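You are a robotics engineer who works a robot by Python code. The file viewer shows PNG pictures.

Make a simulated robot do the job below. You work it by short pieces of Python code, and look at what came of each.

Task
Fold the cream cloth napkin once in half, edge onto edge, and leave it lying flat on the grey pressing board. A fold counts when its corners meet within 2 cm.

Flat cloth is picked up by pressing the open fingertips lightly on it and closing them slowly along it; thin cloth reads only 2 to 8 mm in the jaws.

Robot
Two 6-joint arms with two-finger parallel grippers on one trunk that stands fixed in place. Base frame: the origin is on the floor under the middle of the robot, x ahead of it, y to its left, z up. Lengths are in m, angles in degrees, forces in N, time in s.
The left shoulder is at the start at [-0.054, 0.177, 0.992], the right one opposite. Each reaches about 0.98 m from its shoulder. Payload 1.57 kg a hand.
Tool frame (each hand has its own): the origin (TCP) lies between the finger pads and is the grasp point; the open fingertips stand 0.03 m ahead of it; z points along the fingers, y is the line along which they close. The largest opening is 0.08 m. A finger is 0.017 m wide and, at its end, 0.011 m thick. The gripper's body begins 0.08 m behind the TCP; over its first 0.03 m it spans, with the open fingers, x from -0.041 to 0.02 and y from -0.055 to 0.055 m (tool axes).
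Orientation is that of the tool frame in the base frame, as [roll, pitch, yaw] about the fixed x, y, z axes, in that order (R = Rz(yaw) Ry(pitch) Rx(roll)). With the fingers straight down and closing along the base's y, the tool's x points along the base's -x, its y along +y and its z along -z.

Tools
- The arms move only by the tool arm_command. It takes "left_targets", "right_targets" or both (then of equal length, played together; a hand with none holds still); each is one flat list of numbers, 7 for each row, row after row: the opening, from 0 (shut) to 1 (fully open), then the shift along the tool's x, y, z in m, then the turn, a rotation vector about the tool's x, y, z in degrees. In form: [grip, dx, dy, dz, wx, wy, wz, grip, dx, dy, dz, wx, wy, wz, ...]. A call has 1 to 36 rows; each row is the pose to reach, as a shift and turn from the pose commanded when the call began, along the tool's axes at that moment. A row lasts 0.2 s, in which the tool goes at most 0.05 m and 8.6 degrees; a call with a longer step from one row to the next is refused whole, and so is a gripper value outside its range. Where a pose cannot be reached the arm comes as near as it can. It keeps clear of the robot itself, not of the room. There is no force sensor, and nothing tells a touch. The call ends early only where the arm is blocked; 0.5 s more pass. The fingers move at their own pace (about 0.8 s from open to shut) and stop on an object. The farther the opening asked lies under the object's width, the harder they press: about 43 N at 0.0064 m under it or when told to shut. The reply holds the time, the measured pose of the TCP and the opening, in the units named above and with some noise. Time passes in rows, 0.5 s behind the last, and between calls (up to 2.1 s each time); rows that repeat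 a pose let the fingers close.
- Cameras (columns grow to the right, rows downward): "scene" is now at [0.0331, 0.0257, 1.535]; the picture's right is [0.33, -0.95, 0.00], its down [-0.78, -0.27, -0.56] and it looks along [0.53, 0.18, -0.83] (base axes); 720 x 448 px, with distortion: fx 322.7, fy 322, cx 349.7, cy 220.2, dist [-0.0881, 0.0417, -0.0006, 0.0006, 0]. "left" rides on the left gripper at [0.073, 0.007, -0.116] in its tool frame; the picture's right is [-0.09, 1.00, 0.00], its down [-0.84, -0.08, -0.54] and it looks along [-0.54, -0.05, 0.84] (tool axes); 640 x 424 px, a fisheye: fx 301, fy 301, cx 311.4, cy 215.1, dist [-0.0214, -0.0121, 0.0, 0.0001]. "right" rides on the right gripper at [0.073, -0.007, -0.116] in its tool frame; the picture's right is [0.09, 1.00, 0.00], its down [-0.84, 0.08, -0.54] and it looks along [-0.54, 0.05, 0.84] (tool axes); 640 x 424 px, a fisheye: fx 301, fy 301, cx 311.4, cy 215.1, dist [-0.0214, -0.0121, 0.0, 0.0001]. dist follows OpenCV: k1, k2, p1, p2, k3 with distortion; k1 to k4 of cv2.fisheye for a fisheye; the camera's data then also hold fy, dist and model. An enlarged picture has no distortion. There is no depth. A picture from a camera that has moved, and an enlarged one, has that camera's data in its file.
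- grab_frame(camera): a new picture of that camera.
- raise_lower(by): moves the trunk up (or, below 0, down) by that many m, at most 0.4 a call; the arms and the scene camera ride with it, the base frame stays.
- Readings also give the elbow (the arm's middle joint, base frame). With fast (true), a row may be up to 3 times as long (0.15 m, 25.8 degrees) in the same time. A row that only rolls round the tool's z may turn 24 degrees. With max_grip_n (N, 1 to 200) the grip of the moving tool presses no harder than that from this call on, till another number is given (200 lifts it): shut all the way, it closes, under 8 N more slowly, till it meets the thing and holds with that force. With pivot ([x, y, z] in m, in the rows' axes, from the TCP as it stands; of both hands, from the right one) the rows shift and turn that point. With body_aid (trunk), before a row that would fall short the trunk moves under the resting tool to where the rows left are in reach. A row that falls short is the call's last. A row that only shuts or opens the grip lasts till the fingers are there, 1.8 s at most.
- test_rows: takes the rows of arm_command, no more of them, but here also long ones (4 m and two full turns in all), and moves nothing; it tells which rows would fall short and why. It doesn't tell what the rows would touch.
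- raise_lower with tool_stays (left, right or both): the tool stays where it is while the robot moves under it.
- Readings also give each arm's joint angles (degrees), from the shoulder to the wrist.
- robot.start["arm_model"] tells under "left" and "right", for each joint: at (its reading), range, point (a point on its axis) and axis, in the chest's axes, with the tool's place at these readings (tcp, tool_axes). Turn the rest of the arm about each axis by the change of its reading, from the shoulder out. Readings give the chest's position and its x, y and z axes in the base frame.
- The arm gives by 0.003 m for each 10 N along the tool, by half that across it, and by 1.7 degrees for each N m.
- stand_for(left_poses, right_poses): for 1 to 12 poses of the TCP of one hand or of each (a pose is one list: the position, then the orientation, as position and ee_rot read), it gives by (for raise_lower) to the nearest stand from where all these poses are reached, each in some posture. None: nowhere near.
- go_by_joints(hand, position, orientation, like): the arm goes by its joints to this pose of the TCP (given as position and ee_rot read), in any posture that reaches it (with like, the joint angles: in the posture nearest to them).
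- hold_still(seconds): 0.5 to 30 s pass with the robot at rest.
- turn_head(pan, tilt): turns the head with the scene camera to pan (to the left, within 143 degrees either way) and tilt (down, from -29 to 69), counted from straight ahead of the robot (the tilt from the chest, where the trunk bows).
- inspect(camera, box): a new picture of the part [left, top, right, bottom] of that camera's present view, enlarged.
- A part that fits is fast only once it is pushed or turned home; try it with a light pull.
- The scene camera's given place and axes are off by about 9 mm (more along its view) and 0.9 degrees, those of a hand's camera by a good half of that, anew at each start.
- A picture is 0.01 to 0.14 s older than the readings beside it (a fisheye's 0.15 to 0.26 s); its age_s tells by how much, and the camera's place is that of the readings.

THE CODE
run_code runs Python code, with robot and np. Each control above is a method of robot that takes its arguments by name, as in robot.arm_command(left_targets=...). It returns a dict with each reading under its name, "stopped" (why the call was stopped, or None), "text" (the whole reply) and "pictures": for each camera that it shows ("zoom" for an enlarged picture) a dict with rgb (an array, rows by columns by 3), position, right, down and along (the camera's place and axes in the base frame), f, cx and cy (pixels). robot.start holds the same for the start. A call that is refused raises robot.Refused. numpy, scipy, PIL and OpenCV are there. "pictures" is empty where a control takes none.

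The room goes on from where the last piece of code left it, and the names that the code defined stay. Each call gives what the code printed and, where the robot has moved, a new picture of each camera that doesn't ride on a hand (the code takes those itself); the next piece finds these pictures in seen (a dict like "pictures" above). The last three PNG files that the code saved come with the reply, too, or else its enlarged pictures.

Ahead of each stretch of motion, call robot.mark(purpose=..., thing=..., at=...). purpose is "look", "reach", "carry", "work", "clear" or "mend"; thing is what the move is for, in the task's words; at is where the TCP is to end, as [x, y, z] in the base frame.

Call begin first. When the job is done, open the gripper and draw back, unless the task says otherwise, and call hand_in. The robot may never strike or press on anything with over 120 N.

Request:
begin()

```text
The code runs in /workdir/runs/start0.
time_s: 0.0
left_position: [0.353, 0.3891, 1.1753]
left_ee_rot: [-180.0, -0.1, 179.9]
left_grip_width: 0.0801
left_joint angles: [31.7, 1.6, 0.0, 68.9, 4.3, 83.1, -32.0]
left_elbow: [0.0018, 0.1807, 1.3292]
right_position: [0.4138, -0.0233, 1.1671]
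right_ee_rot: [-180.0, 0.1, -180.0]
right_grip_width: 0.0799
right_joint angles: [-20.7, 6.7, 0.0, 68.3, -2.9, 82.4, 20.9]
right_elbow: [0.0328, -0.164, 1.3257]
trunk travel left (down, up): [-0.275, 0.053]
chest position: [-0.0838, 0.0008, 0.9962]
chest axes: [[0.9899, -0.0002, -0.1418], [0.0002, 1.0, 0.0], [0.1418, 0.0, 0.9899]]
head pan, tilt: [19.1, 55.7]
at 0 s; pictures: scene
```

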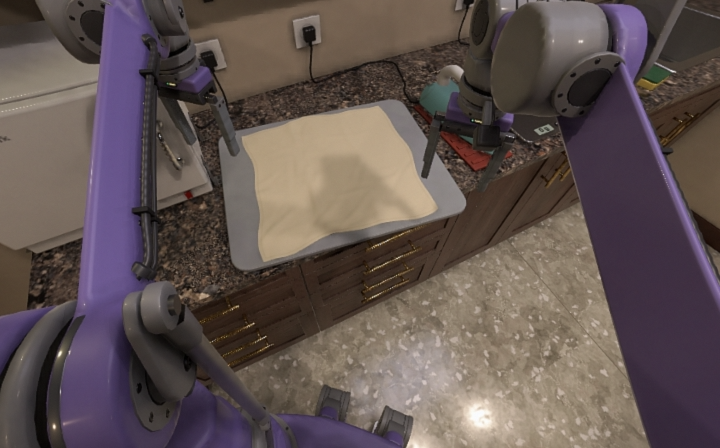

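```python
import numpy as np, cv2
from PIL import Image
print(robot.start.keys())
for k,v in robot.start.items():
    if k not in('pictures','text'): print(k,v)
P={}
for c in ['scene','left','right']:
    r=robot.grab_frame(camera=c)
    p=r['pictures'][c]; P[c]=p
    print(c,{k:v for k,v in p.items() if k!='rgb'})
    Image.fromarray(p['rgb']).resize((p['rgb'].shape[1]*2,p['rgb'].shape[0]*2),Image.LANCZOS).save(f'{c}0.png')
```

```text
dict_keys(['stopped', 'text', 'time_s', 'left_position', 'left_ee_rot', 'left_grip_width', 'left_joint angles', 'left_elbow', 'right_position', 'right_ee_rot', 'right_grip_width', 'right_joint angles', 'right_elbow', 'trunk travel left (down, up)', 'chest position', 'chest axes', 'head pan, tilt', 'pictures', 'arm_model'])
stopped None
time_s 0.0
left_position [0.353, 0.3891, 1.1753]
left_ee_rot [-180.0, -0.1, 179.9]
left_grip_width 0.0801
left_joint angles [31.7, 1.6, 0.0, 68.9, 4.3, 83.1, -32.0]
left_elbow [0.0018, 0.1807, 1.3292]
right_position [0.4138, -0.0233, 1.1671]
right_ee_rot [-180.0, 0.1, -180.0]
right_grip_width 0.0799
right_joint angles [-20.7, 6.7, 0.0, 68.3, -2.9, 82.4, 20.9]
right_elbow [0.0328, -0.164, 1.3257]
trunk travel left (down, up) [-0.275, 0.053]
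chest position [-0.0838, 0.0008, 0.9962]
chest axes [[0.9899, -0.0002, -0.1418], [0.0002, 1.0, 0.0], [0.1418, 0.0, 0.9899]]
head pan, tilt [19.1, 55.7]
arm_model {'left': {'at': [31.69, 1.62, 0.0, 68.95, 4.3, 83.06, -31.96], 'range': [[-129.0, 129.0], [-52.0, 84.0], [0.0, 0.0], [28.0, 167.0], [-164.0, 164.0], [-115.0, 115.0], [-172.0, 172.0]], 'point': [[0.03, 0.1766, -0.1619], [0.03, 0.1766, 0.0], [0.0325, 0.1781, 0.1029], [0.0382, 0.1816, 0.3431], [0.2898, 0.337, 0.4569], [0.3749, 0.3895, 0.4569], [0.3841, 0.3895, 0.3925]], 'axis': [[0.0, 0.0, 1.0], [0.0, 0.0, 0.0], [0.0, 0.0, 0.0], [0.0, 0.0, 0.0], [-0.8509, -0.5253, 0.0], [-0.5238, 0.8485, -0.075], [-0.1419, -0.0001, 0.9899]], 'slides': [False, False, False, False, False, False, False], 'tcp': [0.4061, 0.3895, 0.2391], 'tool_axes': [[-0.9899, 0.0001, -0.1419], [0.0001, 1.0, 0.0001], [0.1419, 0.0001, -0.9899]]}, 'right': {'at': [-20.66, 6.69, 0.0, 68.31, -2.9, 82.35, 20.86], 'range': [[-129.0, 129.0], [-52.0, 84.0], [0.0, 0.0], [28.0, 167.0], [-164.0, 164.0], [-115.0, 115.0], [-172.0, 172.0]], 'point': [[0.03, -0.1766, -0.1619], [0.03, -0.1766, 0.0], [0.0412, -0.1723, 0.1023], [0.0674, -0.1625, 0.3409], [0.3429, -0.0586, 0.4579], [0.4364, -0.0233, 0.4579], [0.4457, -0.0233, 0.3936]], 'axis': [[0.0, 0.0, -1.0], [0.0, 0.0, 0.0], [0.0, 0.0, 0.0], [0.0, 0.0, 0.0], [0.9357, 0.3527, 0.0], [-0.3523, 0.9345, -0.0505], [0.1422, 0.0001, -0.9899]], 'slides': [False, False, False, False, False, False, False], 'tcp': [0.4677, -0.0233, 0.2402], 'tool_axes': [[-0.9898, 0.0001, -0.1422], [0.0001, 1.0, 0.0001], [0.1422, 0.0001, -0.9899]]}}
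scene {'position': array([0.0331, 0.0257, 1.535 ]), 'right': array([ 0.3264, -0.9452,  0.    ]), 'down': array([-0.7811, -0.2697, -0.5632]), 'along': array([ 0.5323,  0.1838, -0.8264]), 'f': 322.7, 'cx': 349.7, 'cy': 220.2, 'fy': 322.0, 'dist': array([-0.0881,  0.0417, -0.0006,  0.0006,  0.    ]), 'model': 'radial', 'age_s': 0.045}
left {'position': array([0.2787, 0.3962, 1.2926]), 'right': array([0.092 , 0.9957, 0.    ]), 'down': array([ 0.8377, -0.0774,  0.5406]), 'along': array([ 0.5384, -0.0497, -0.8413]), 'f': 301.0, 'cx': 311.4, 'cy': 215.1, 'fy': 301.0, 'dist': array([-0.0214, -0.0121,  0.    ,  0.0001]), 'model': 'fisheye', 'age_s': 0.194}
right {'position': array([ 0.3397, -0.0297,  1.2844]), 'right': array([-0.0925,  0.9957,  0.0011]), 'down': array([0.837 , 0.0772, 0.5416]), 'along': array([ 0.5392,  0.051 , -0.8406]), 'f': 301.0, 'cx': 311.4, 'cy': 215.1, 'fy': 301.0, 'dist': array([-0.0214, -0.0121,  0.    ,  0.0001]), 'model': 'fisheye', 'age_s': 0.217}
at 0 s; pictures: scene0.png, left0.png, right0.png
```

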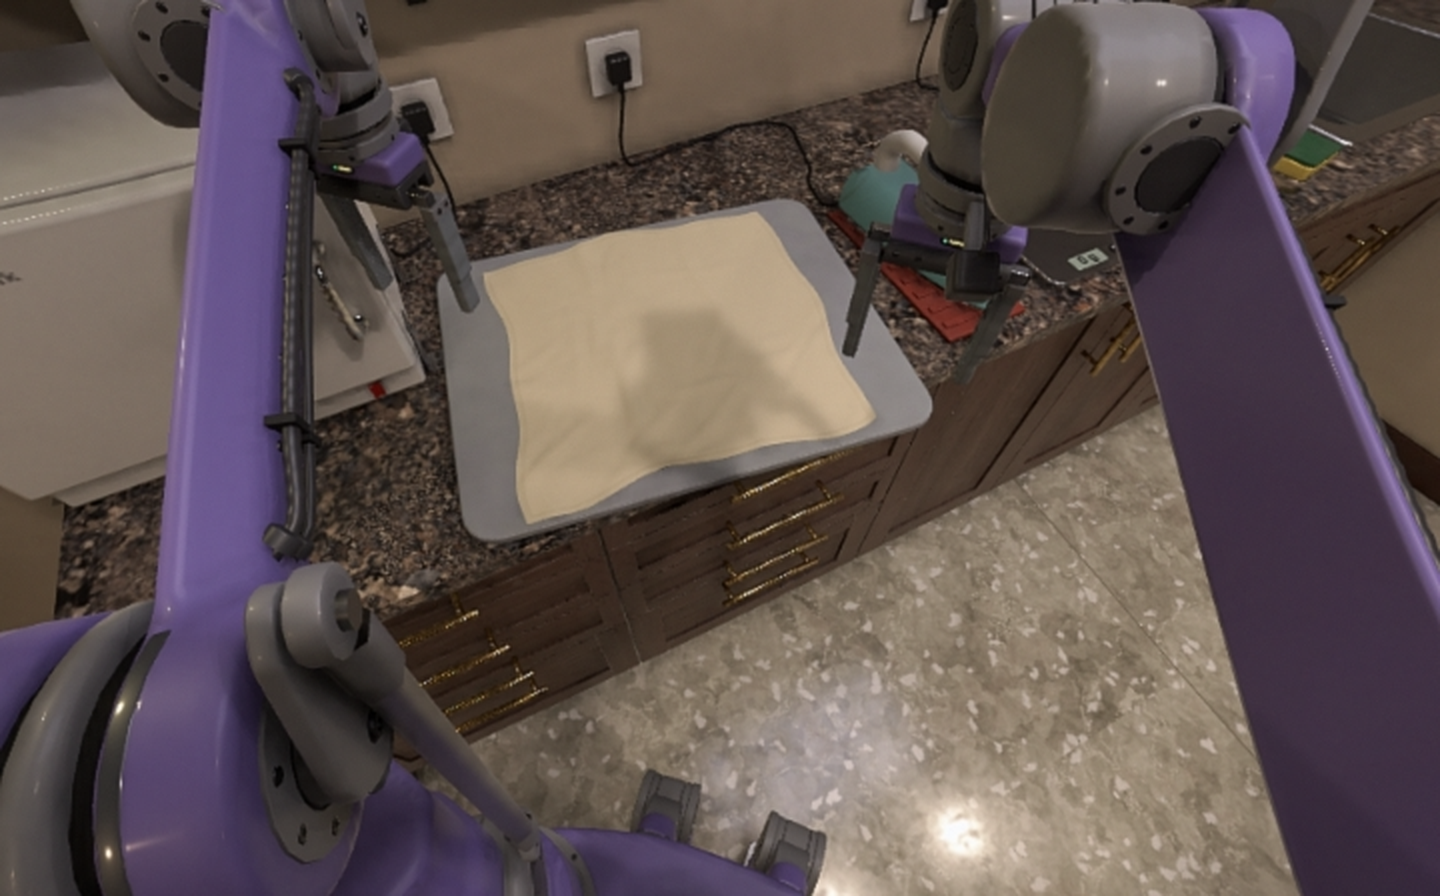

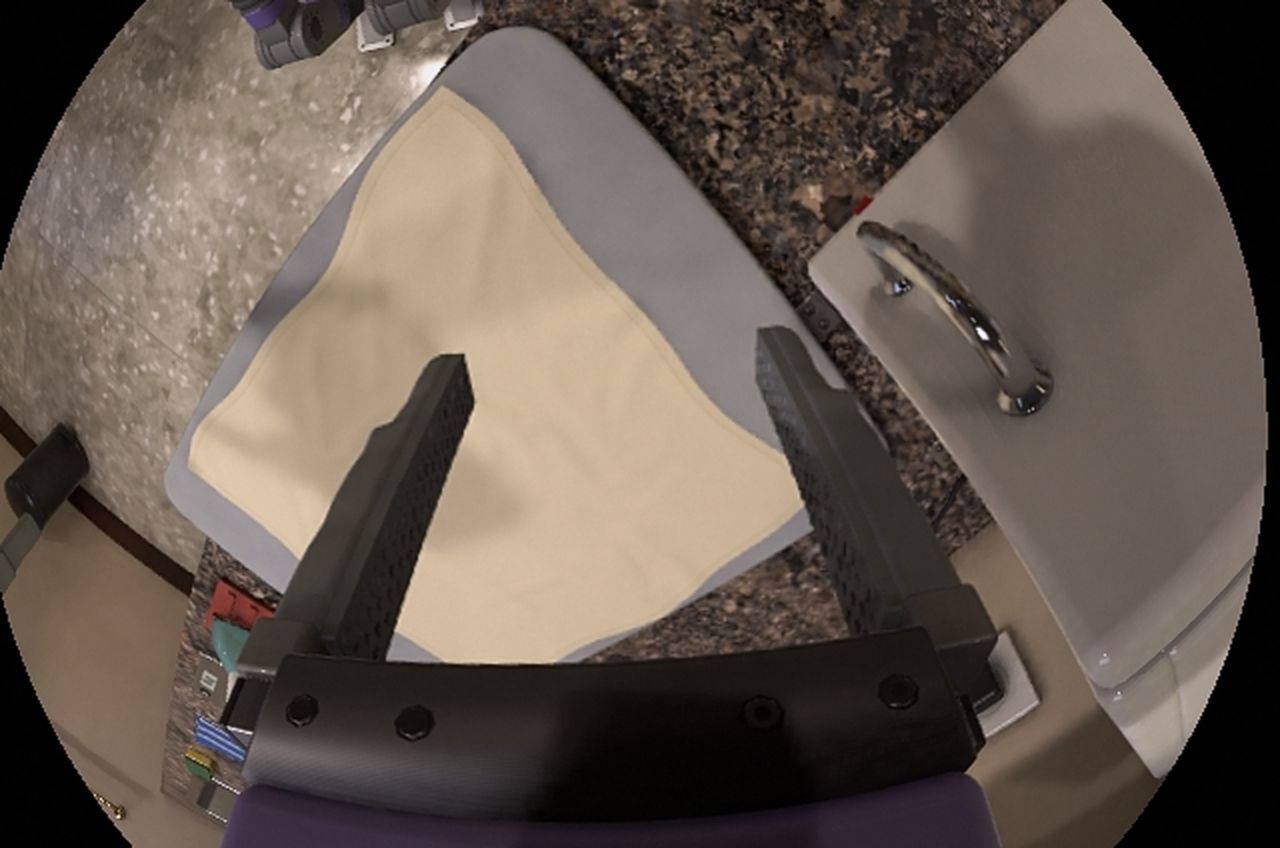

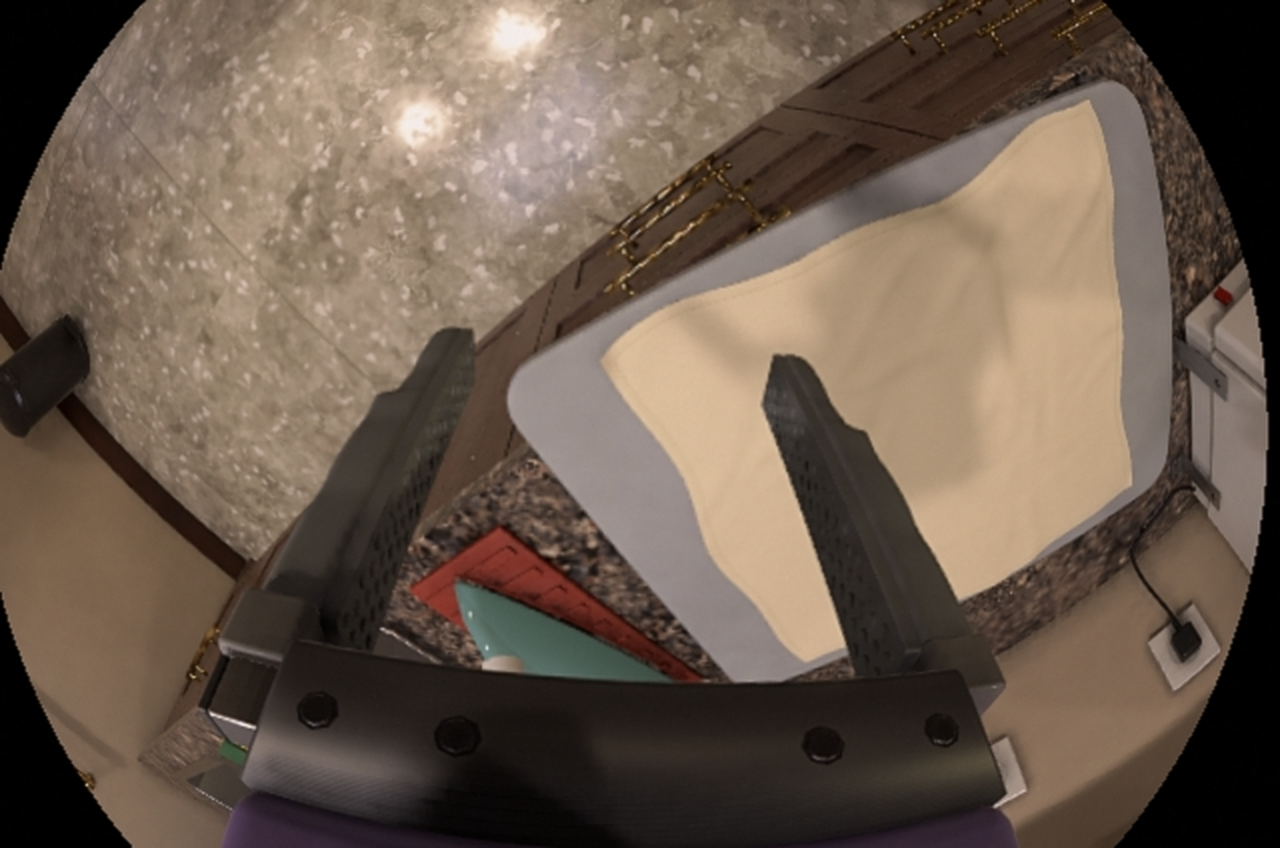

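```python
def ray(p,u,v):
    K=np.array([[p['f'],0,p['cx']],[0,p.get('fy',p['f']),p['cy']],[0,0,1.]])
    pt=np.array([[[u,v]]],float)
    if p.get('model')=='fisheye':
        x,y=(u-p['cx'])/p['f'],(v-p['cy'])/p['fy']; td=np.hypot(x,y); t=td; k=p['dist']
        for _ in range(30):
            f=t*(1+k[0]*t**2+k[1]*t**4+k[2]*t**6+k[3]*t**8)-td
            t-=f/(1+3*k[0]*t**2+5*k[1]*t**4+7*k[2]*t**6+9*k[3]*t**8)
        d=np.array([x/td*np.sin(t),y/td*np.sin(t),np.cos(t)])
    elif 'dist' in p and p['dist'] is not None:
        x,y=cv2.undistortPointsIter(pt,K,np.array(p['dist'],float),None,None,(3,50,1e-9))[0,0]; d=np.array([x,y,1])
    else:
        d=np.array([(u-p['cx'])/p['f'],(v-p['cy'])/p.get('fy',p['f']),1])
    d=d[0]*np.array(p['right'])+d[1]*np.array(p['down'])+d[2]*np.array(p['along'])
    return np.array(p['position']),d/np.linalg.norm(d)
def proj(p,X):
    X=np.atleast_2d(X)-np.array(p['position'])
    c=np.stack([X@np.array(p['right']),X@np.array(p['down']),X@np.array(p['along'])],1)
    if p.get('model')=='fisheye':
        r=np.hypot(c[:,0],c[:,1]); t=np.arctan2(r,c[:,2]); k=p['dist']
        td=t*(1+k[0]*t**2+k[1]*t**4+k[2]*t**6+k[3]*t**8)
        return np.stack([p['cx']+p['f']*td*c[:,0]/r,p['cy']+p['fy']*td*c[:,1]/r],1)
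    x,y=c[:,0]/c[:,2],c[:,1]/c[:,2]
    if 'dist' in p and p['dist'] is not None:
        k1,k2,p1,p2,k3=p['dist']; r2=x*x+y*y; s=1+k1*r2+k2*r2*r2+k3*r2**3
        x,y=x*s+2*p1*x*y+p2*(r2+2*x*x),y*s+p1*(r2+2*y*y)+2*p2*x*y
    return np.stack([p['cx']+p['f']*x,p['cy']+p.get('fy',p['f'])*y],1)
def onz(p,u,v,z):
    o,d=ray(p,u,v); return o+d*(z-o[2])/d[2]
def tri(obs):
    A=np.zeros((3,3));b=np.zeros(3);R=[ray(*o) for o in obs]
    for o,d in R:
        M=np.eye(3)-np.outer(d,d);A+=M;b+=M@o
    X=np.linalg.solve(A,b)
    return X,[round(float(np.linalg.norm(np.cross(X-o,d))),4) for o,d in R]
h=lambda u,v:((u-0.5)/2,(v-0.5)/2)
S,L,R_=P['scene'],P['left'],P['right']
C={'NL':[(S,*h(527,523)),(L,*h(443,86)),(R_,*h(1090,100))],
'NR':[(S,*h(876,417)),(L,*h(188,467)),(R_,*h(601,360))],
'FL':[(S,*h(484,273)),(R_,*h(1132,484))],
'FR':[(S,*h(757,212)),(R_,*h(808,662))]}
for k,o in C.items(): print(k,*tri(o))
z=robot.inspect(camera='scene',box=[200,80,480,290])['pictures']['zoom']
Image.fromarray(z['rgb']).save('z0.png'); print({k:v for k,v in z.items() if k!='rgb'},z['rgb'].shape)
```

```text
NL [0.26069363 0.29291337 0.93572542] [0.0025, 0.0006, 0.0022]
NR [ 0.5088771  -0.0250603   0.94141914] [0.0041, 0.0024, 0.0029]
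FL [0.58511271 0.53346655 0.93476239] [0.0034, 0.0034]
FR [0.84849184 0.21647738 0.92665505] [0.0032, 0.0032]
{'position': array([0.0331, 0.0257, 1.535 ]), 'right': array([ 0.3264, -0.9452,  0.    ]), 'down': array([-0.7811, -0.2697, -0.5632]), 'along': array([ 0.5323,  0.1838, -0.8264]), 'f': 671.3, 'cx': 381.5, 'cy': 301.1, 'age_s': 0.045} (450, 720, 3)
at 0 s; pictures: z0.png
```

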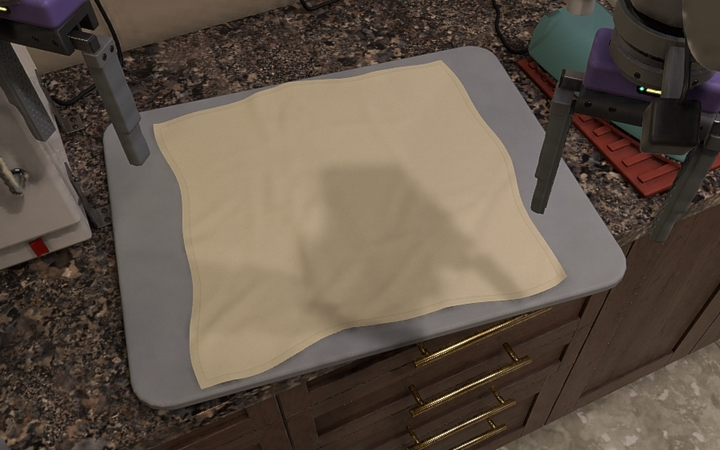

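```python
ang=np.radians(37.5)
V=np.array([np.cos(ang),np.sin(ang),0]);U=np.array([np.sin(ang),-np.cos(ang),0]);Z=np.array([0,0,1.])
def W(u,v,z): return U*u+V*v+Z*z
def uv(X): return np.round([X@U,X@V,X[2]],4)
def top(p,z=0.935,ur=(-0.25,0.5),vr=(0.28,0.9),res=0.001,grid=True):
    us=np.arange(ur[0],ur[1],res);vs=np.arange(vr[1],vr[0],-res)
    uu,vv=np.meshgrid(us,vs)
    X=uu.reshape(-1,1)*U+vv.reshape(-1,1)*V+z*Z
    px=proj(p,X).reshape(*uu.shape,2).astype(np.float32)
    im=cv2.remap(p['rgb'],px[...,0],px[...,1],cv2.INTER_CUBIC)
    if grid:
        for u in np.arange(np.ceil(ur[0]*20)/20,ur[1],0.05):
            x=int(round((u-ur[0])/res)); cv2.putText(im,f'{u:.2f}',(x-14,12),0,0.35,(255,255,0),1)
            for v in np.arange(np.ceil(vr[0]*20)/20,vr[1],0.05):
                y=int(round((vr[1]-v)/res)); cv2.drawMarker(im,(x,y),(255,0,0),0,5,1)
        for v in np.arange(np.ceil(vr[0]*20)/20,vr[1],0.05):
            y=int(round((vr[1]-v)/res)); cv2.putText(im,f'{v:.2f}',(0,y+4),0,0.35,(255,255,0),1)
    return im
Image.fromarray(np.hstack([top(S),top(L)])).save('t0.png')
Image.fromarray(top(R_)).save('t1.png')
for k,o in C.items(): print(k,uv(tri(o)[0]))
print('fridge corner',uv(tri([(S,*h(425,378)),(L,*h(810,265)),(R_,*h(1187,318))])[0]))
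print('fridge red',tri([(S,*h(378,390)),(L,*h(862,205)),(R_,*h(1223,296))]),uv(tri([(S,*h(378,390)),(L,*h(862,205)),(R_,*h(1223,296))])[0]))
print('handle', uv(tri([(S,*h(358,322)),(L,*h(897,285))])[0]))
print('hands',uv(np.array(robot.start['left_position'])),uv(np.array(robot.start['right_position'])))
print('shoulders',uv(np.array([-0.054,0.177,0.992])),uv(np.array([-0.054,-0.177,0.992])))
z=robot.inspect(camera='scene',box=[0,0,300,260])['pictures']['zoom']
Image.fromarray(z['rgb']).save('z0.png')
```

```text
NL [-0.0737  0.3851  0.9357]
NR [0.3297 0.3885 0.9414]
FL [-0.067   0.789   0.9348]
FR [0.3448 0.8049 0.9267]
fridge corner [-0.1605  0.6218  0.9324]
fridge red (array([0.35321001, 0.5355233 , 0.94967141]), [0.0039, 0.0029, 0.0023]) [-0.2098  0.6062  0.9497]
handle [-0.181   0.5865  1.0772]
hands [-0.0938  0.5169  1.1753] [0.2704 0.3141 1.1671]
shoulders [-0.1733  0.0649  0.992 ] [ 0.1076 -0.1506  0.992 ]
at 0 s; pictures: t0.png, t1.png, z0.png
```

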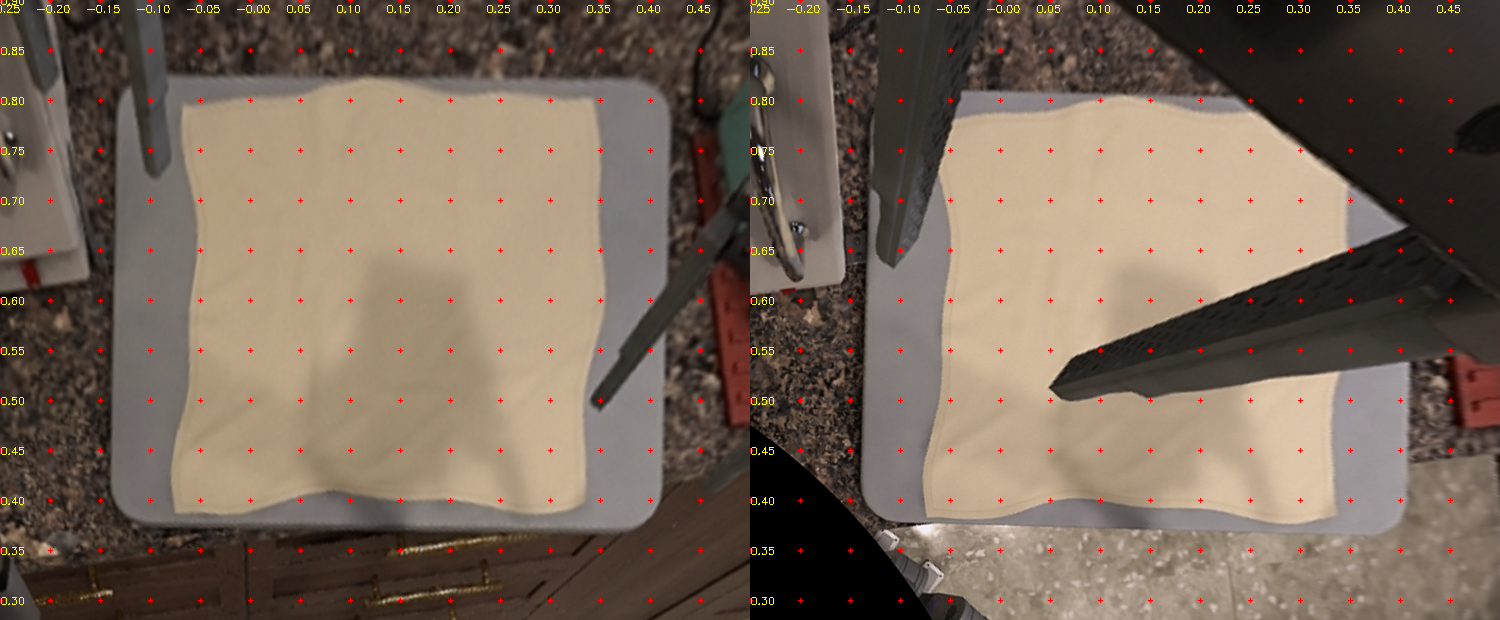

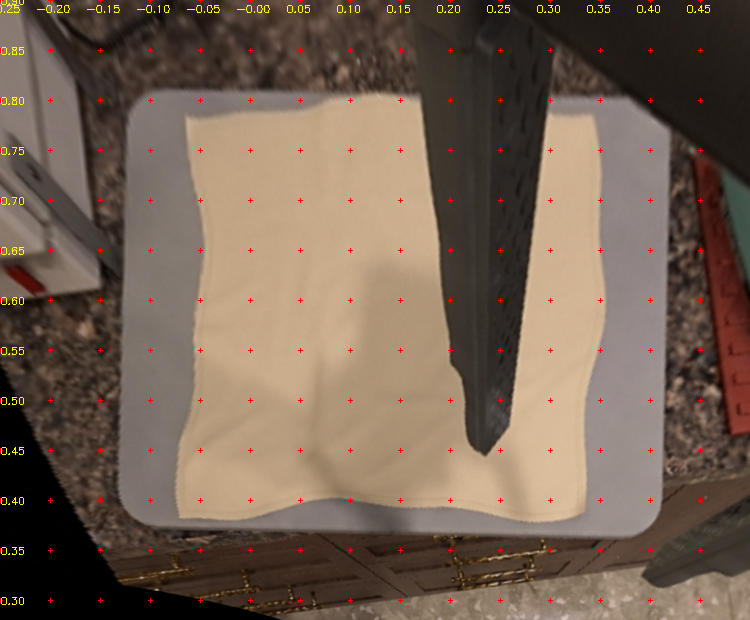

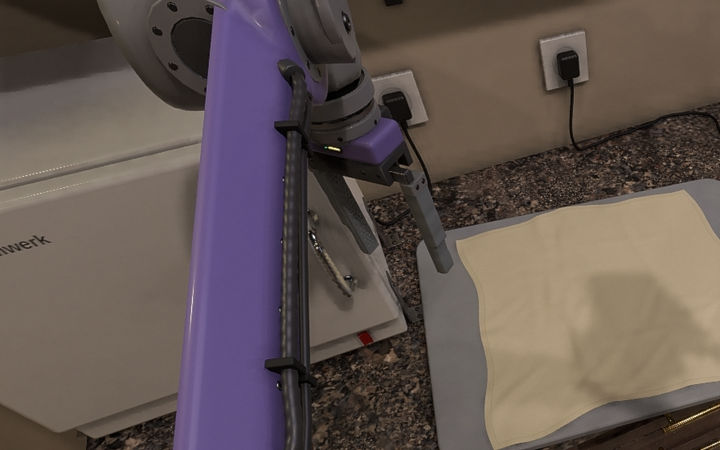

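```python
from scipy.spatial.transform import Rotation as Rot
def eul(M): return Rot.from_matrix(M).as_euler('xyz',degrees=True)
def mat(e): return Rot.from_euler('xyz',e,degrees=True).as_matrix()
def ori(az,tilt=0,side=0):
    # az: direction (deg from V, + to the left) in which the hand camera looks; tilt: fingertips lean that way; side: fingertips lean to tool +y
    f=V*np.cos(np.radians(az))-U*np.sin(np.radians(az))
    x=-f;z=-Z;y=np.cross(z,x)
    M=np.stack([x,y,z],1)
    return M@Rot.from_euler('y',-tilt,degrees=True).as_matrix()@Rot.from_euler('x',-side,degrees=True).as_matrix()
def pose(tip,M): return list(np.round(tip-0.03*M[:,2],4))+list(np.round(eul(M),2))
print(ori(-37.5).round(2),ori(-37.5,30).round(2))
def sf(**k):
    try:
        r=robot.stand_for(**k); return r['text']
    except Exception as e: return 'ERR '+str(e)
zb=0.935
for name,hand,u,v,az in [('FL','left',-0.05,0.77,0),('FR','left',0.33,0.77,-35),('FR','right',0.33,0.77,-14),('NL','right',-0.055,0.40,0),('NL','left',-0.055,0.40,0),('NR','right',0.32,0.40,0)]:
    for t in [0,15,30,45,60]:
        print(name,hand,t,sf(**{hand+'_poses':[pose(W(u,v,zb),ori(az,t))]}))
o,d=ray(L,*h(1100,685))
for t in np.arange(0.15,0.35,0.02): print(uv(o+t*d))
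```

```text
[[-1.  0.  0.]
 [ 0.  1.  0.]
 [ 0.  0. -1.]] [[-0.87  0.    0.5 ]
 [ 0.    1.    0.  ]
 [-0.5   0.   -0.87]]
FL left 0 by: None
FL left 15 by: 0.0
FL left 30 by: 0.0
FL left 45 by: 0.0
FL left 60 by: 0.0
FR left 0 by: None
FR left 15 by: None
FR left 30 by: None
FR left 45 by: 0.0
FR left 60 by: 0.0
FR right 0 by: None
FR right 15 by: None
FR right 30 by: None
FR right 45 by: None
FR right 60 by: None
NL right 0 by: 0.0
NL right 15 by: 0.0
NL right 30 by: 0.0
NL right 45 by: 0.0
NL right 60 by: 0.0
NL left 0 by: 0.0
NL left 15 by: 0.0
NL left 30 by: 0.0
NL left 45 by: 0.0
NL left 60 by: -0.1
NR right 0 by: 0.0
NR right 15 by: 0.0
NR right 30 by: 0.0
NR right 45 by: 0.0
NR right 60 by: 0.0
[-0.1567  0.6046  1.2468]
[-0.1583  0.6236  1.2407]
[-0.1599  0.6426  1.2346]
[-0.1615  0.6616  1.2285]
[-0.1631  0.6805  1.2224]
[-0.1647  0.6995  1.2163]
[-0.1663  0.7185  1.2102]
[-0.1679  0.7375  1.2041]
[-0.1695  0.7565  1.1979]
[-0.1711  0.7754  1.1918]
at 0 s; pictures: scene
```

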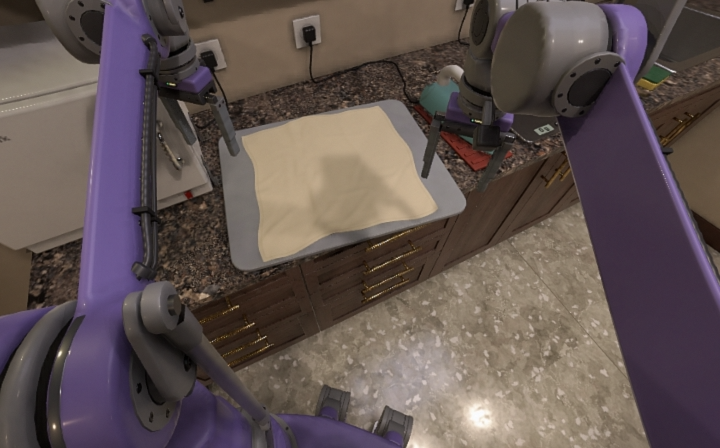

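```python
def zoom(cam,box,name=None):
    z=robot.inspect(camera=cam,box=box)['pictures']['zoom']
    if name: Image.fromarray(z['rgb']).save(name)
    return z
zNL=zoom('scene',[225,195,345,275],'za.png')
zL=zoom('left',[150,10,330,140],'zb.png')
zR=zoom('right',[240,90,440,230],'zc.png')
```

```text
at 0 s; pictures: za.png, zb.png, zc.png
```

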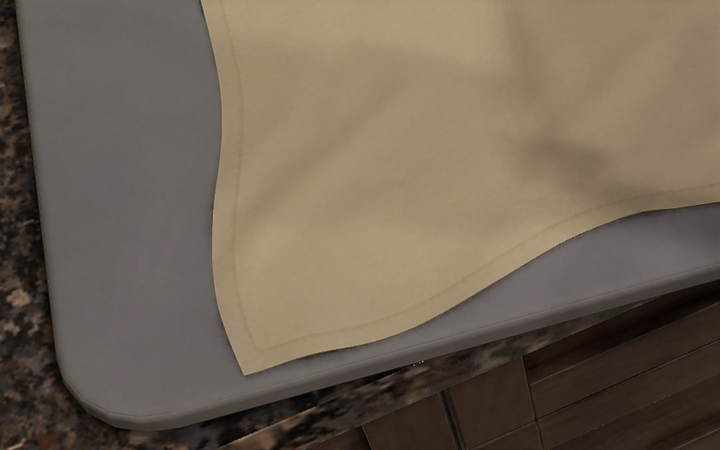

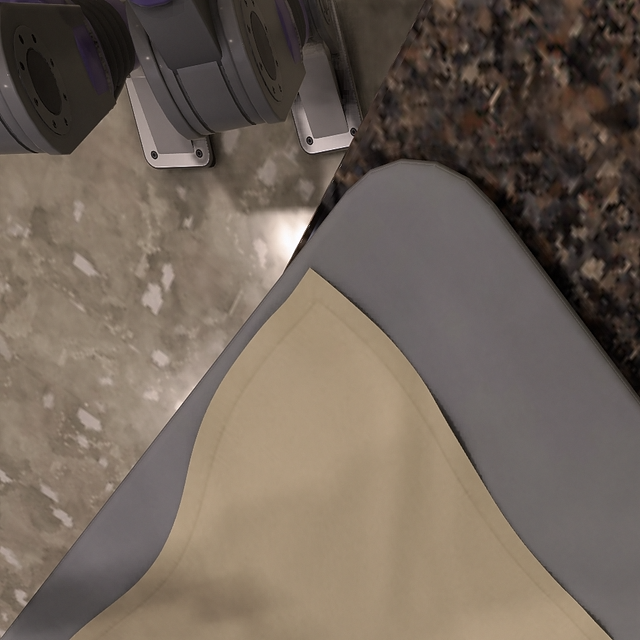

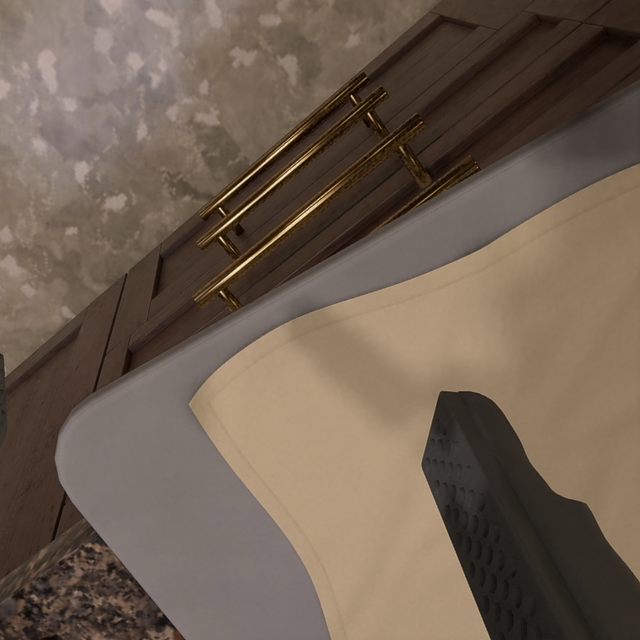

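```python
st=robot.start
CH=np.array(st['chest position']);CA=np.array(st['chest axes']).T
def ik(hand,tcp,M):
    sh=np.array([0.03,0.1766 if hand=='left' else -0.1766,0])
    w=CA.T@(tcp-0.22*M[:,2]-CH)-sh; a=np.arctan2(w[1],w[0]); e=np.array([np.cos(a),np.sin(a),0])
    r=np.hypot(w[0],w[1])-0.1; d=np.hypot(r,w[2]); l1,l2=0.3432,0.317
    if d>l1+l2: return None
    b=np.arctan2(r,w[2]); j2=b-np.arccos((l1*l1+d*d-l2*l2)/(2*l1*d)); j4=b+np.arccos((l2*l2+d*d-l1*l1)/(2*l2*d))
    el=sh+l1*(np.sin(j2)*e+np.cos(j2)*Z); wb=el+l2*(np.sin(j4)*e+np.cos(j4)*Z)
    pts=[CH+CA@p for p in (sh,el,wb,sh+w)]+[tcp-0.09*M[:,2],tcp]
    return np.degrees([a,j2,j4]),np.array(pts)
def chain(pts): return np.vstack([np.linspace(pts[i],pts[i+1],25) for i in range(len(pts)-1)])
def gap(a,b):
    A,B=chain(a),chain(b); D=np.linalg.norm(A[:,None]-B[None],axis=2); i,j=np.unravel_index(D.argmin(),D.shape); return round(D.min(),3),round(i/25,1),round(j/25,1)
cmd={k:(np.array(st[k+'_position']),mat(st[k+'_ee_rot'])) for k in('left','right')}
print(ik('left',*cmd['left'])[0],ik('right',*cmd['right'])[0])
def T(tip,M): return (tip-0.03*M[:,2],M)
for lt in (20,30,40):
    l=ik('left',*T(W(-0.035,0.77,zb),ori(0,lt)))
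    print('left tilt',lt,l[0].round(1),[uv(p).round(3) for p in l[1][1:4]])
    for az,t in [(0,35),(15,35),(25,30),(25,35),(30,35),(45,35)]:
        r=ik('right',*T(W(-0.045,0.41,zb),ori(az,t)))
        print('   ',az,t,r[0].round(1),gap(l[1],r[1]))
for u in (0.29,0.32,0.35):
  for az,t in [(0,35),(0,40),(0,45),(0,50),(-15,35),(-15,40),(-15,45),(-30,35),(-30,40),(-30,45)]:
    l=ik('left',*T(W(u,0.77,zb+0.012),ori(az,t)))
    print(u,az,t,None if l is None else (l[0][2]-l[0][1]).round(1),sf(left_poses=[pose(W(u,0.77,zb+0.012),ori(az,t))]))
```

```text
[31.46356495  1.66401544 68.92185407] [20.56356794  6.63536281 68.42717271]
left tilt 20 [26.1 33.8 95. ] [array([-0.112,  0.283,  1.25 ]), array([-0.054,  0.587,  1.183]), array([-0.035,  0.684,  1.17 ])]
    0 35 [ 60.1   9.5 120. ] (np.float64(0.102), np.float64(0.7), np.float64(2.9))
    15 35 [ 55.2   7.9 119.5] (np.float64(0.135), np.float64(0.8), np.float64(3.0))
    25 30 [ 52.5   9.5 116. ] (np.float64(0.146), np.float64(1.2), np.float64(3.0))
    25 35 [ 51.9   7.8 118.9] (np.float64(0.157), np.float64(0.8), np.float64(2.9))
    30 35 [ 50.3   8.2 118.5] (np.float64(0.168), np.float64(0.8), np.float64(2.8))
    45 35 [ 45.9  10.3 117. ] (np.float64(0.187), np.float64(1.2), np.float64(3.0))
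left tilt 30 [ 25.2  28.  102.4] [array([-0.114,  0.255,  1.271]), array([-0.056,  0.548,  1.164]), array([-0.035,  0.645,  1.152])]
    0 35 [ 60.1   9.5 120. ] (np.float64(0.116), np.float64(0.7), np.float64(2.6))
    15 35 [ 55.2   7.9 119.5] (np.float64(0.147), np.float64(0.7), np.float64(2.7))
    25 30 [ 52.5   9.5 116. ] (np.float64(0.144), np.float64(1.3), np.float64(3.0))
    25 35 [ 51.9   7.8 118.9] (np.float64(0.163), np.float64(1.3), np.float64(3.0))
    30 35 [ 50.3   8.2 118.5] (np.float64(0.169), np.float64(1.3), np.float64(3.0))
    45 35 [ 45.9  10.3 117. ] (np.float64(0.183), np.float64(1.4), np.float64(3.1))
left tilt 40 [ 24.2  24.2 109.6] [array([-0.115,  0.236,  1.284]), array([-0.057,  0.513,  1.14 ]), array([-0.035,  0.609,  1.126])]
    0 35 [ 60.1   9.5 120. ] (np.float64(0.124), np.float64(0.6), np.float64(2.5))
    15 35 [ 55.2   7.9 119.5] (np.float64(0.142), np.float64(1.4), np.float64(3.0))
    25 30 [ 52.5   9.5 116. ] (np.float64(0.134), np.float64(1.4), np.float64(3.0))
    25 35 [ 51.9   7.8 118.9] (np.float64(0.153), np.float64(1.4), np.float64(3.0))
    30 35 [ 50.3   8.2 118.5] (np.float64(0.159), np.float64(1.4), np.float64(3.0))
    45 35 [ 45.9  10.3 117. ] (np.float64(0.169), np.float64(1.6), np.float64(3.3))
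0.29 0 35 17.2 by: None
0.29 0 40 30.8 by: None
0.29 0 45 39.6 by: 0.0
0.29 0 50 46.4 by: 0.0
0.29 -15 35 32.2 by: None
0.29 -15 40 42.5 by: 0.0
0.29 -15 45 50.5 by: 0.0
0.29 -30 35 36.9 by: 0.0
0.29 -30 40 46.8 by: 0.0
0.29 -30 45 54.6 by: 0.0
0.32 0 35 None by: None
0.32 0 40 13.3 by: None
0.32 0 45 27.9 by: None
0.32 0 50 36.6 by: None
0.32 -15 35 17.9 by: None
0.32 -15 40 32.8 by: None
0.32 -15 45 42.4 by: 0.0
0.32 -30 35 26.4 by: None
0.32 -30 40 38.8 by: 0.0
0.32 -30 45 47.8 by: 0.0
0.35 0 35 None by: None
0.35 0 40 None by: None
0.35 0 45 None by: None
0.35 0 50 22.6 by: None
0.35 -15 35 None by: None
0.35 -15 40 17.8 by: None
0.35 -15 45 31.9 by: None
0.35 -30 35 None by: None
0.35 -30 40 28.3 by: None
0.35 -30 45 39.6 by: 0.0
at 0 s; pictures: scene
```

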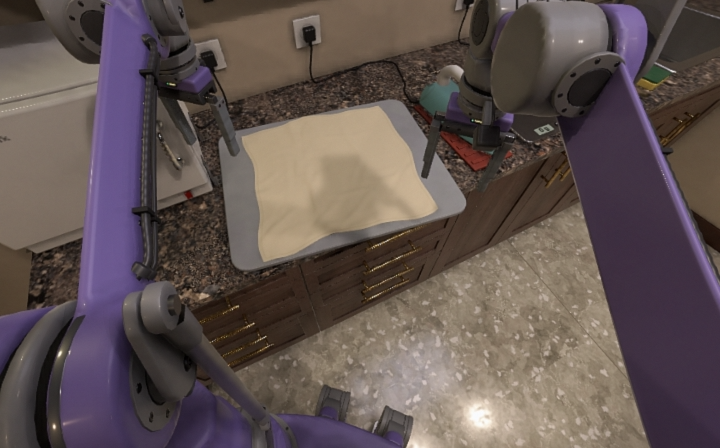

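```python
from scipy.spatial.transform import Slerp
def rows(hand,traj):
    p0,M0=cmd[hand]; out=[]
    for g,p,M in traj:
        out+=[float(g)]+list(M0.T@(p-p0))+list(Rot.from_matrix(M0.T@M).as_rotvec(degrees=True))
    return [float(x) for x in out]
def slerp(A,B,s): return A@Rot.from_rotvec(Rot.from_matrix(A.T@B).as_rotvec()*s).as_matrix()
ease=lambda s:0.5-0.5*np.cos(np.pi*np.clip(s,0,1))
def tipof(p,M): return p+0.03*M[:,2]
def args(tl,tr):
    k={}
    if tl: k['left_targets']=rows('left',tl)
    if tr: k['right_targets']=rows('right',tr)
    return k
last=None
def go(tl=None,tr=None,**kw):
    global last
    r=robot.arm_command(**args(tl,tr),**kw); last=r
    for hnd,t in(('left',tl),('right',tr)):
        if t: cmd[hnd]=(t[-1][1],t[-1][2])
        p=np.array(r[hnd+'_position']);M=mat(r[hnd+'_ee_rot'])
        print(hnd,'tip',uv(tipof(p,M)),'err(mm)',(uv(p-cmd[hnd][0])*1000).round(1),'rot err',np.round(Rot.from_matrix(cmd[hnd][1].T@M).as_rotvec(degrees=True),2),'w',r[hnd+'_grip_width'])
    print('stopped',r['stopped'],'t',r['time_s'],'chest',r['chest position'])
    return r
def check(tl,tr):
    g=[]
    for a,b in zip(tl,tr):
        l=ik('left',a[1],a[2]);r=ik('right',b[1],b[2])
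        g.append((float(gap(l[1],r[1])[0]),round(float(l[0][2]-l[0][1])),round(float(r[0][2]-r[0][1]))))
    print(g)
ML=ori(0,30);MR=ori(25,33)
N=16;tl=[];tr=[]
a0=tipof(*cmd['left']);b0=tipof(*cmd['right'])
a1=W(-0.034,0.770,0.985);b1=W(-0.043,0.412,0.985)
for i in range(1,N+1):
    s=ease(i/N); sl=ease(i/(N-2)); g=1-0.375*min(1,i/6)
    a=a0+U*((a1-a0)@U)*ease(i/7)+V*((a1-a0)@V)*sl+Z*(a1-a0)[2]*s
    tl.append((g,*T(a,slerp(cmd['left'][1],ML,sl))))
    tr.append((g,*T(b0+(b1-b0)*s,slerp(cmd['right'][1],MR,s))))
check(tl,tr)
for g,p,M in tl: print([uv(q).round(3).tolist() for q in ik('left',p,M)[1][2:]])
print(robot.test_rows(**args(tl,tr))['text'])
```

```text
[(0.334, 67, 63), (0.332, 67, 65), (0.328, 67, 68), (0.322, 67, 72), (0.299, 67, 76), (0.273, 67, 81), (0.249, 67, 86), (0.227, 67, 90), (0.205, 68, 94), (0.186, 68, 97), (0.17, 67, 99), (0.157, 67, 101), (0.147, 68, 103), (0.142, 68, 103), (0.139, 69, 104), (0.138, 69, 104)]
[[-0.102, 0.42, 1.406], [-0.091, 0.519, 1.394], [-0.091, 0.52, 1.264], [-0.091, 0.52, 1.174]]
[[-0.096, 0.425, 1.401], [-0.084, 0.524, 1.389], [-0.083, 0.527, 1.259], [-0.083, 0.529, 1.169]]
[[-0.089, 0.433, 1.394], [-0.074, 0.531, 1.381], [-0.072, 0.538, 1.252], [-0.071, 0.543, 1.162]]
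[[-0.08, 0.443, 1.383], [-0.064, 0.541, 1.371], [-0.06, 0.553, 1.241], [-0.058, 0.562, 1.152]]
[[-0.072, 0.455, 1.37], [-0.054, 0.552, 1.357], [-0.049, 0.571, 1.228], [-0.046, 0.584, 1.139]]
[[-0.067, 0.468, 1.353], [-0.047, 0.565, 1.341], [-0.042, 0.591, 1.213], [-0.038, 0.609, 1.125]]
[[-0.064, 0.482, 1.335], [-0.045, 0.579, 1.322], [-0.039, 0.612, 1.197], [-0.035, 0.636, 1.11]]
[[-0.064, 0.496, 1.315], [-0.044, 0.593, 1.302], [-0.039, 0.634, 1.179], [-0.035, 0.662, 1.094]]
[[-0.062, 0.509, 1.295], [-0.043, 0.606, 1.282], [-0.038, 0.654, 1.161], [-0.035, 0.687, 1.077]]
[[-0.06, 0.522, 1.275], [-0.041, 0.619, 1.262], [-0.037, 0.673, 1.144], [-0.035, 0.71, 1.062]]
[[-0.058, 0.532, 1.256], [-0.038, 0.63, 1.244], [-0.036, 0.688, 1.128], [-0.034, 0.729, 1.047]]
[[-0.056, 0.541, 1.241], [-0.036, 0.638, 1.228], [-0.035, 0.7, 1.114], [-0.034, 0.743, 1.035]]
[[-0.055, 0.546, 1.229], [-0.034, 0.643, 1.216], [-0.034, 0.708, 1.103], [-0.034, 0.752, 1.025]]
[[-0.054, 0.548, 1.22], [-0.034, 0.645, 1.208], [-0.034, 0.71, 1.095], [-0.034, 0.755, 1.017]]
[[-0.054, 0.548, 1.216], [-0.034, 0.645, 1.203], [-0.034, 0.71, 1.09], [-0.034, 0.755, 1.012]]
[[-0.054, 0.548, 1.214], [-0.034, 0.645, 1.202], [-0.034, 0.71, 1.089], [-0.034, 0.755, 1.011]]
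every row is in reach
at 0 s; pictures: scene
```

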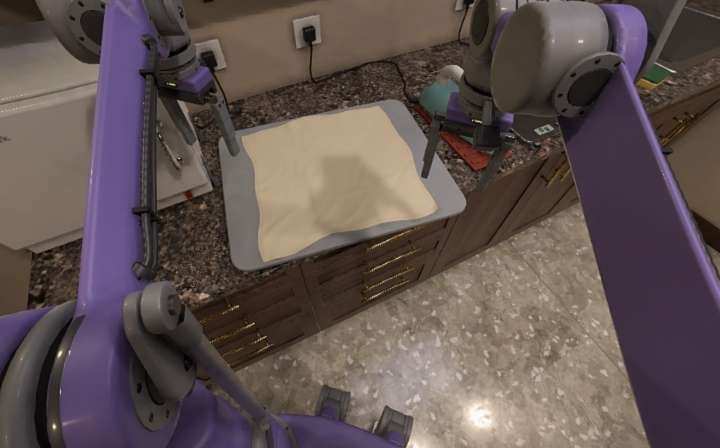

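```python
ML=ori(0,30);MR=ori(32,36)
N=17;tl=[];tr=[]
a1=W(-0.034,0.770,0.98);b1=W(-0.044,0.413,0.98)
for i in range(1,N+1):
    s=ease(i/N); sl=ease(i/(N-2)); g=1-0.375*min(1,i/6)
    a=a0+U*((a1-a0)@U)*ease(i/7)+V*((a1-a0)@V)*sl+Z*(a1-a0)[2]*s
    tl.append((g,*T(a,slerp(cmd['left'][1],ML,sl))))
    tr.append((g,*T(b0+(b1-b0)*s,slerp(cmd['right'][1],MR,s))))
check(tl,tr)
t=robot.test_rows(**args(tl,tr))['text'];print(t)
if t.startswith('every row'):
    robot.mark(purpose='reach',thing='cream cloth napkin, its two left corners',at=[float(x) for x in tl[-1][1]])
    go(tl,tr)
    P1={}
    for c in ['scene','left','right']:
        p=robot.grab_frame(camera=c)['pictures'][c]; P1[c]=p
        Image.fromarray(p['rgb']).resize((p['rgb'].shape[1]*2,p['rgb'].shape[0]*2),Image.LANCZOS).save(f'{c}1.png')
```

```text
[(0.334, 67, 62), (0.332, 67, 64), (0.329, 67, 67), (0.324, 67, 71), (0.307, 67, 76), (0.284, 67, 80), (0.264, 67, 85), (0.245, 68, 89), (0.226, 68, 94), (0.209, 68, 97), (0.194, 68, 100), (0.182, 68, 102), (0.172, 68, 104), (0.166, 68, 105), (0.162, 69, 105), (0.16, 69, 106), (0.159, 69, 106)]
every row is in reach
left tip [-0.0358  0.7699  0.9801] err(mm) [-1.8 -0.2  0. ] rot err [-0.05 -0.3  -0.09] w 0.0499
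right tip [-0.0444  0.4105  0.9801] err(mm) [-0.5 -2.5  0.1] rot err [0.16 0.1  0.08] w 0.0502
stopped None t 3.9 chest [-0.0838, 0.0008, 0.9962]
at 4 s; pictures: scene, scene1.png, left1.png, right1.png
```

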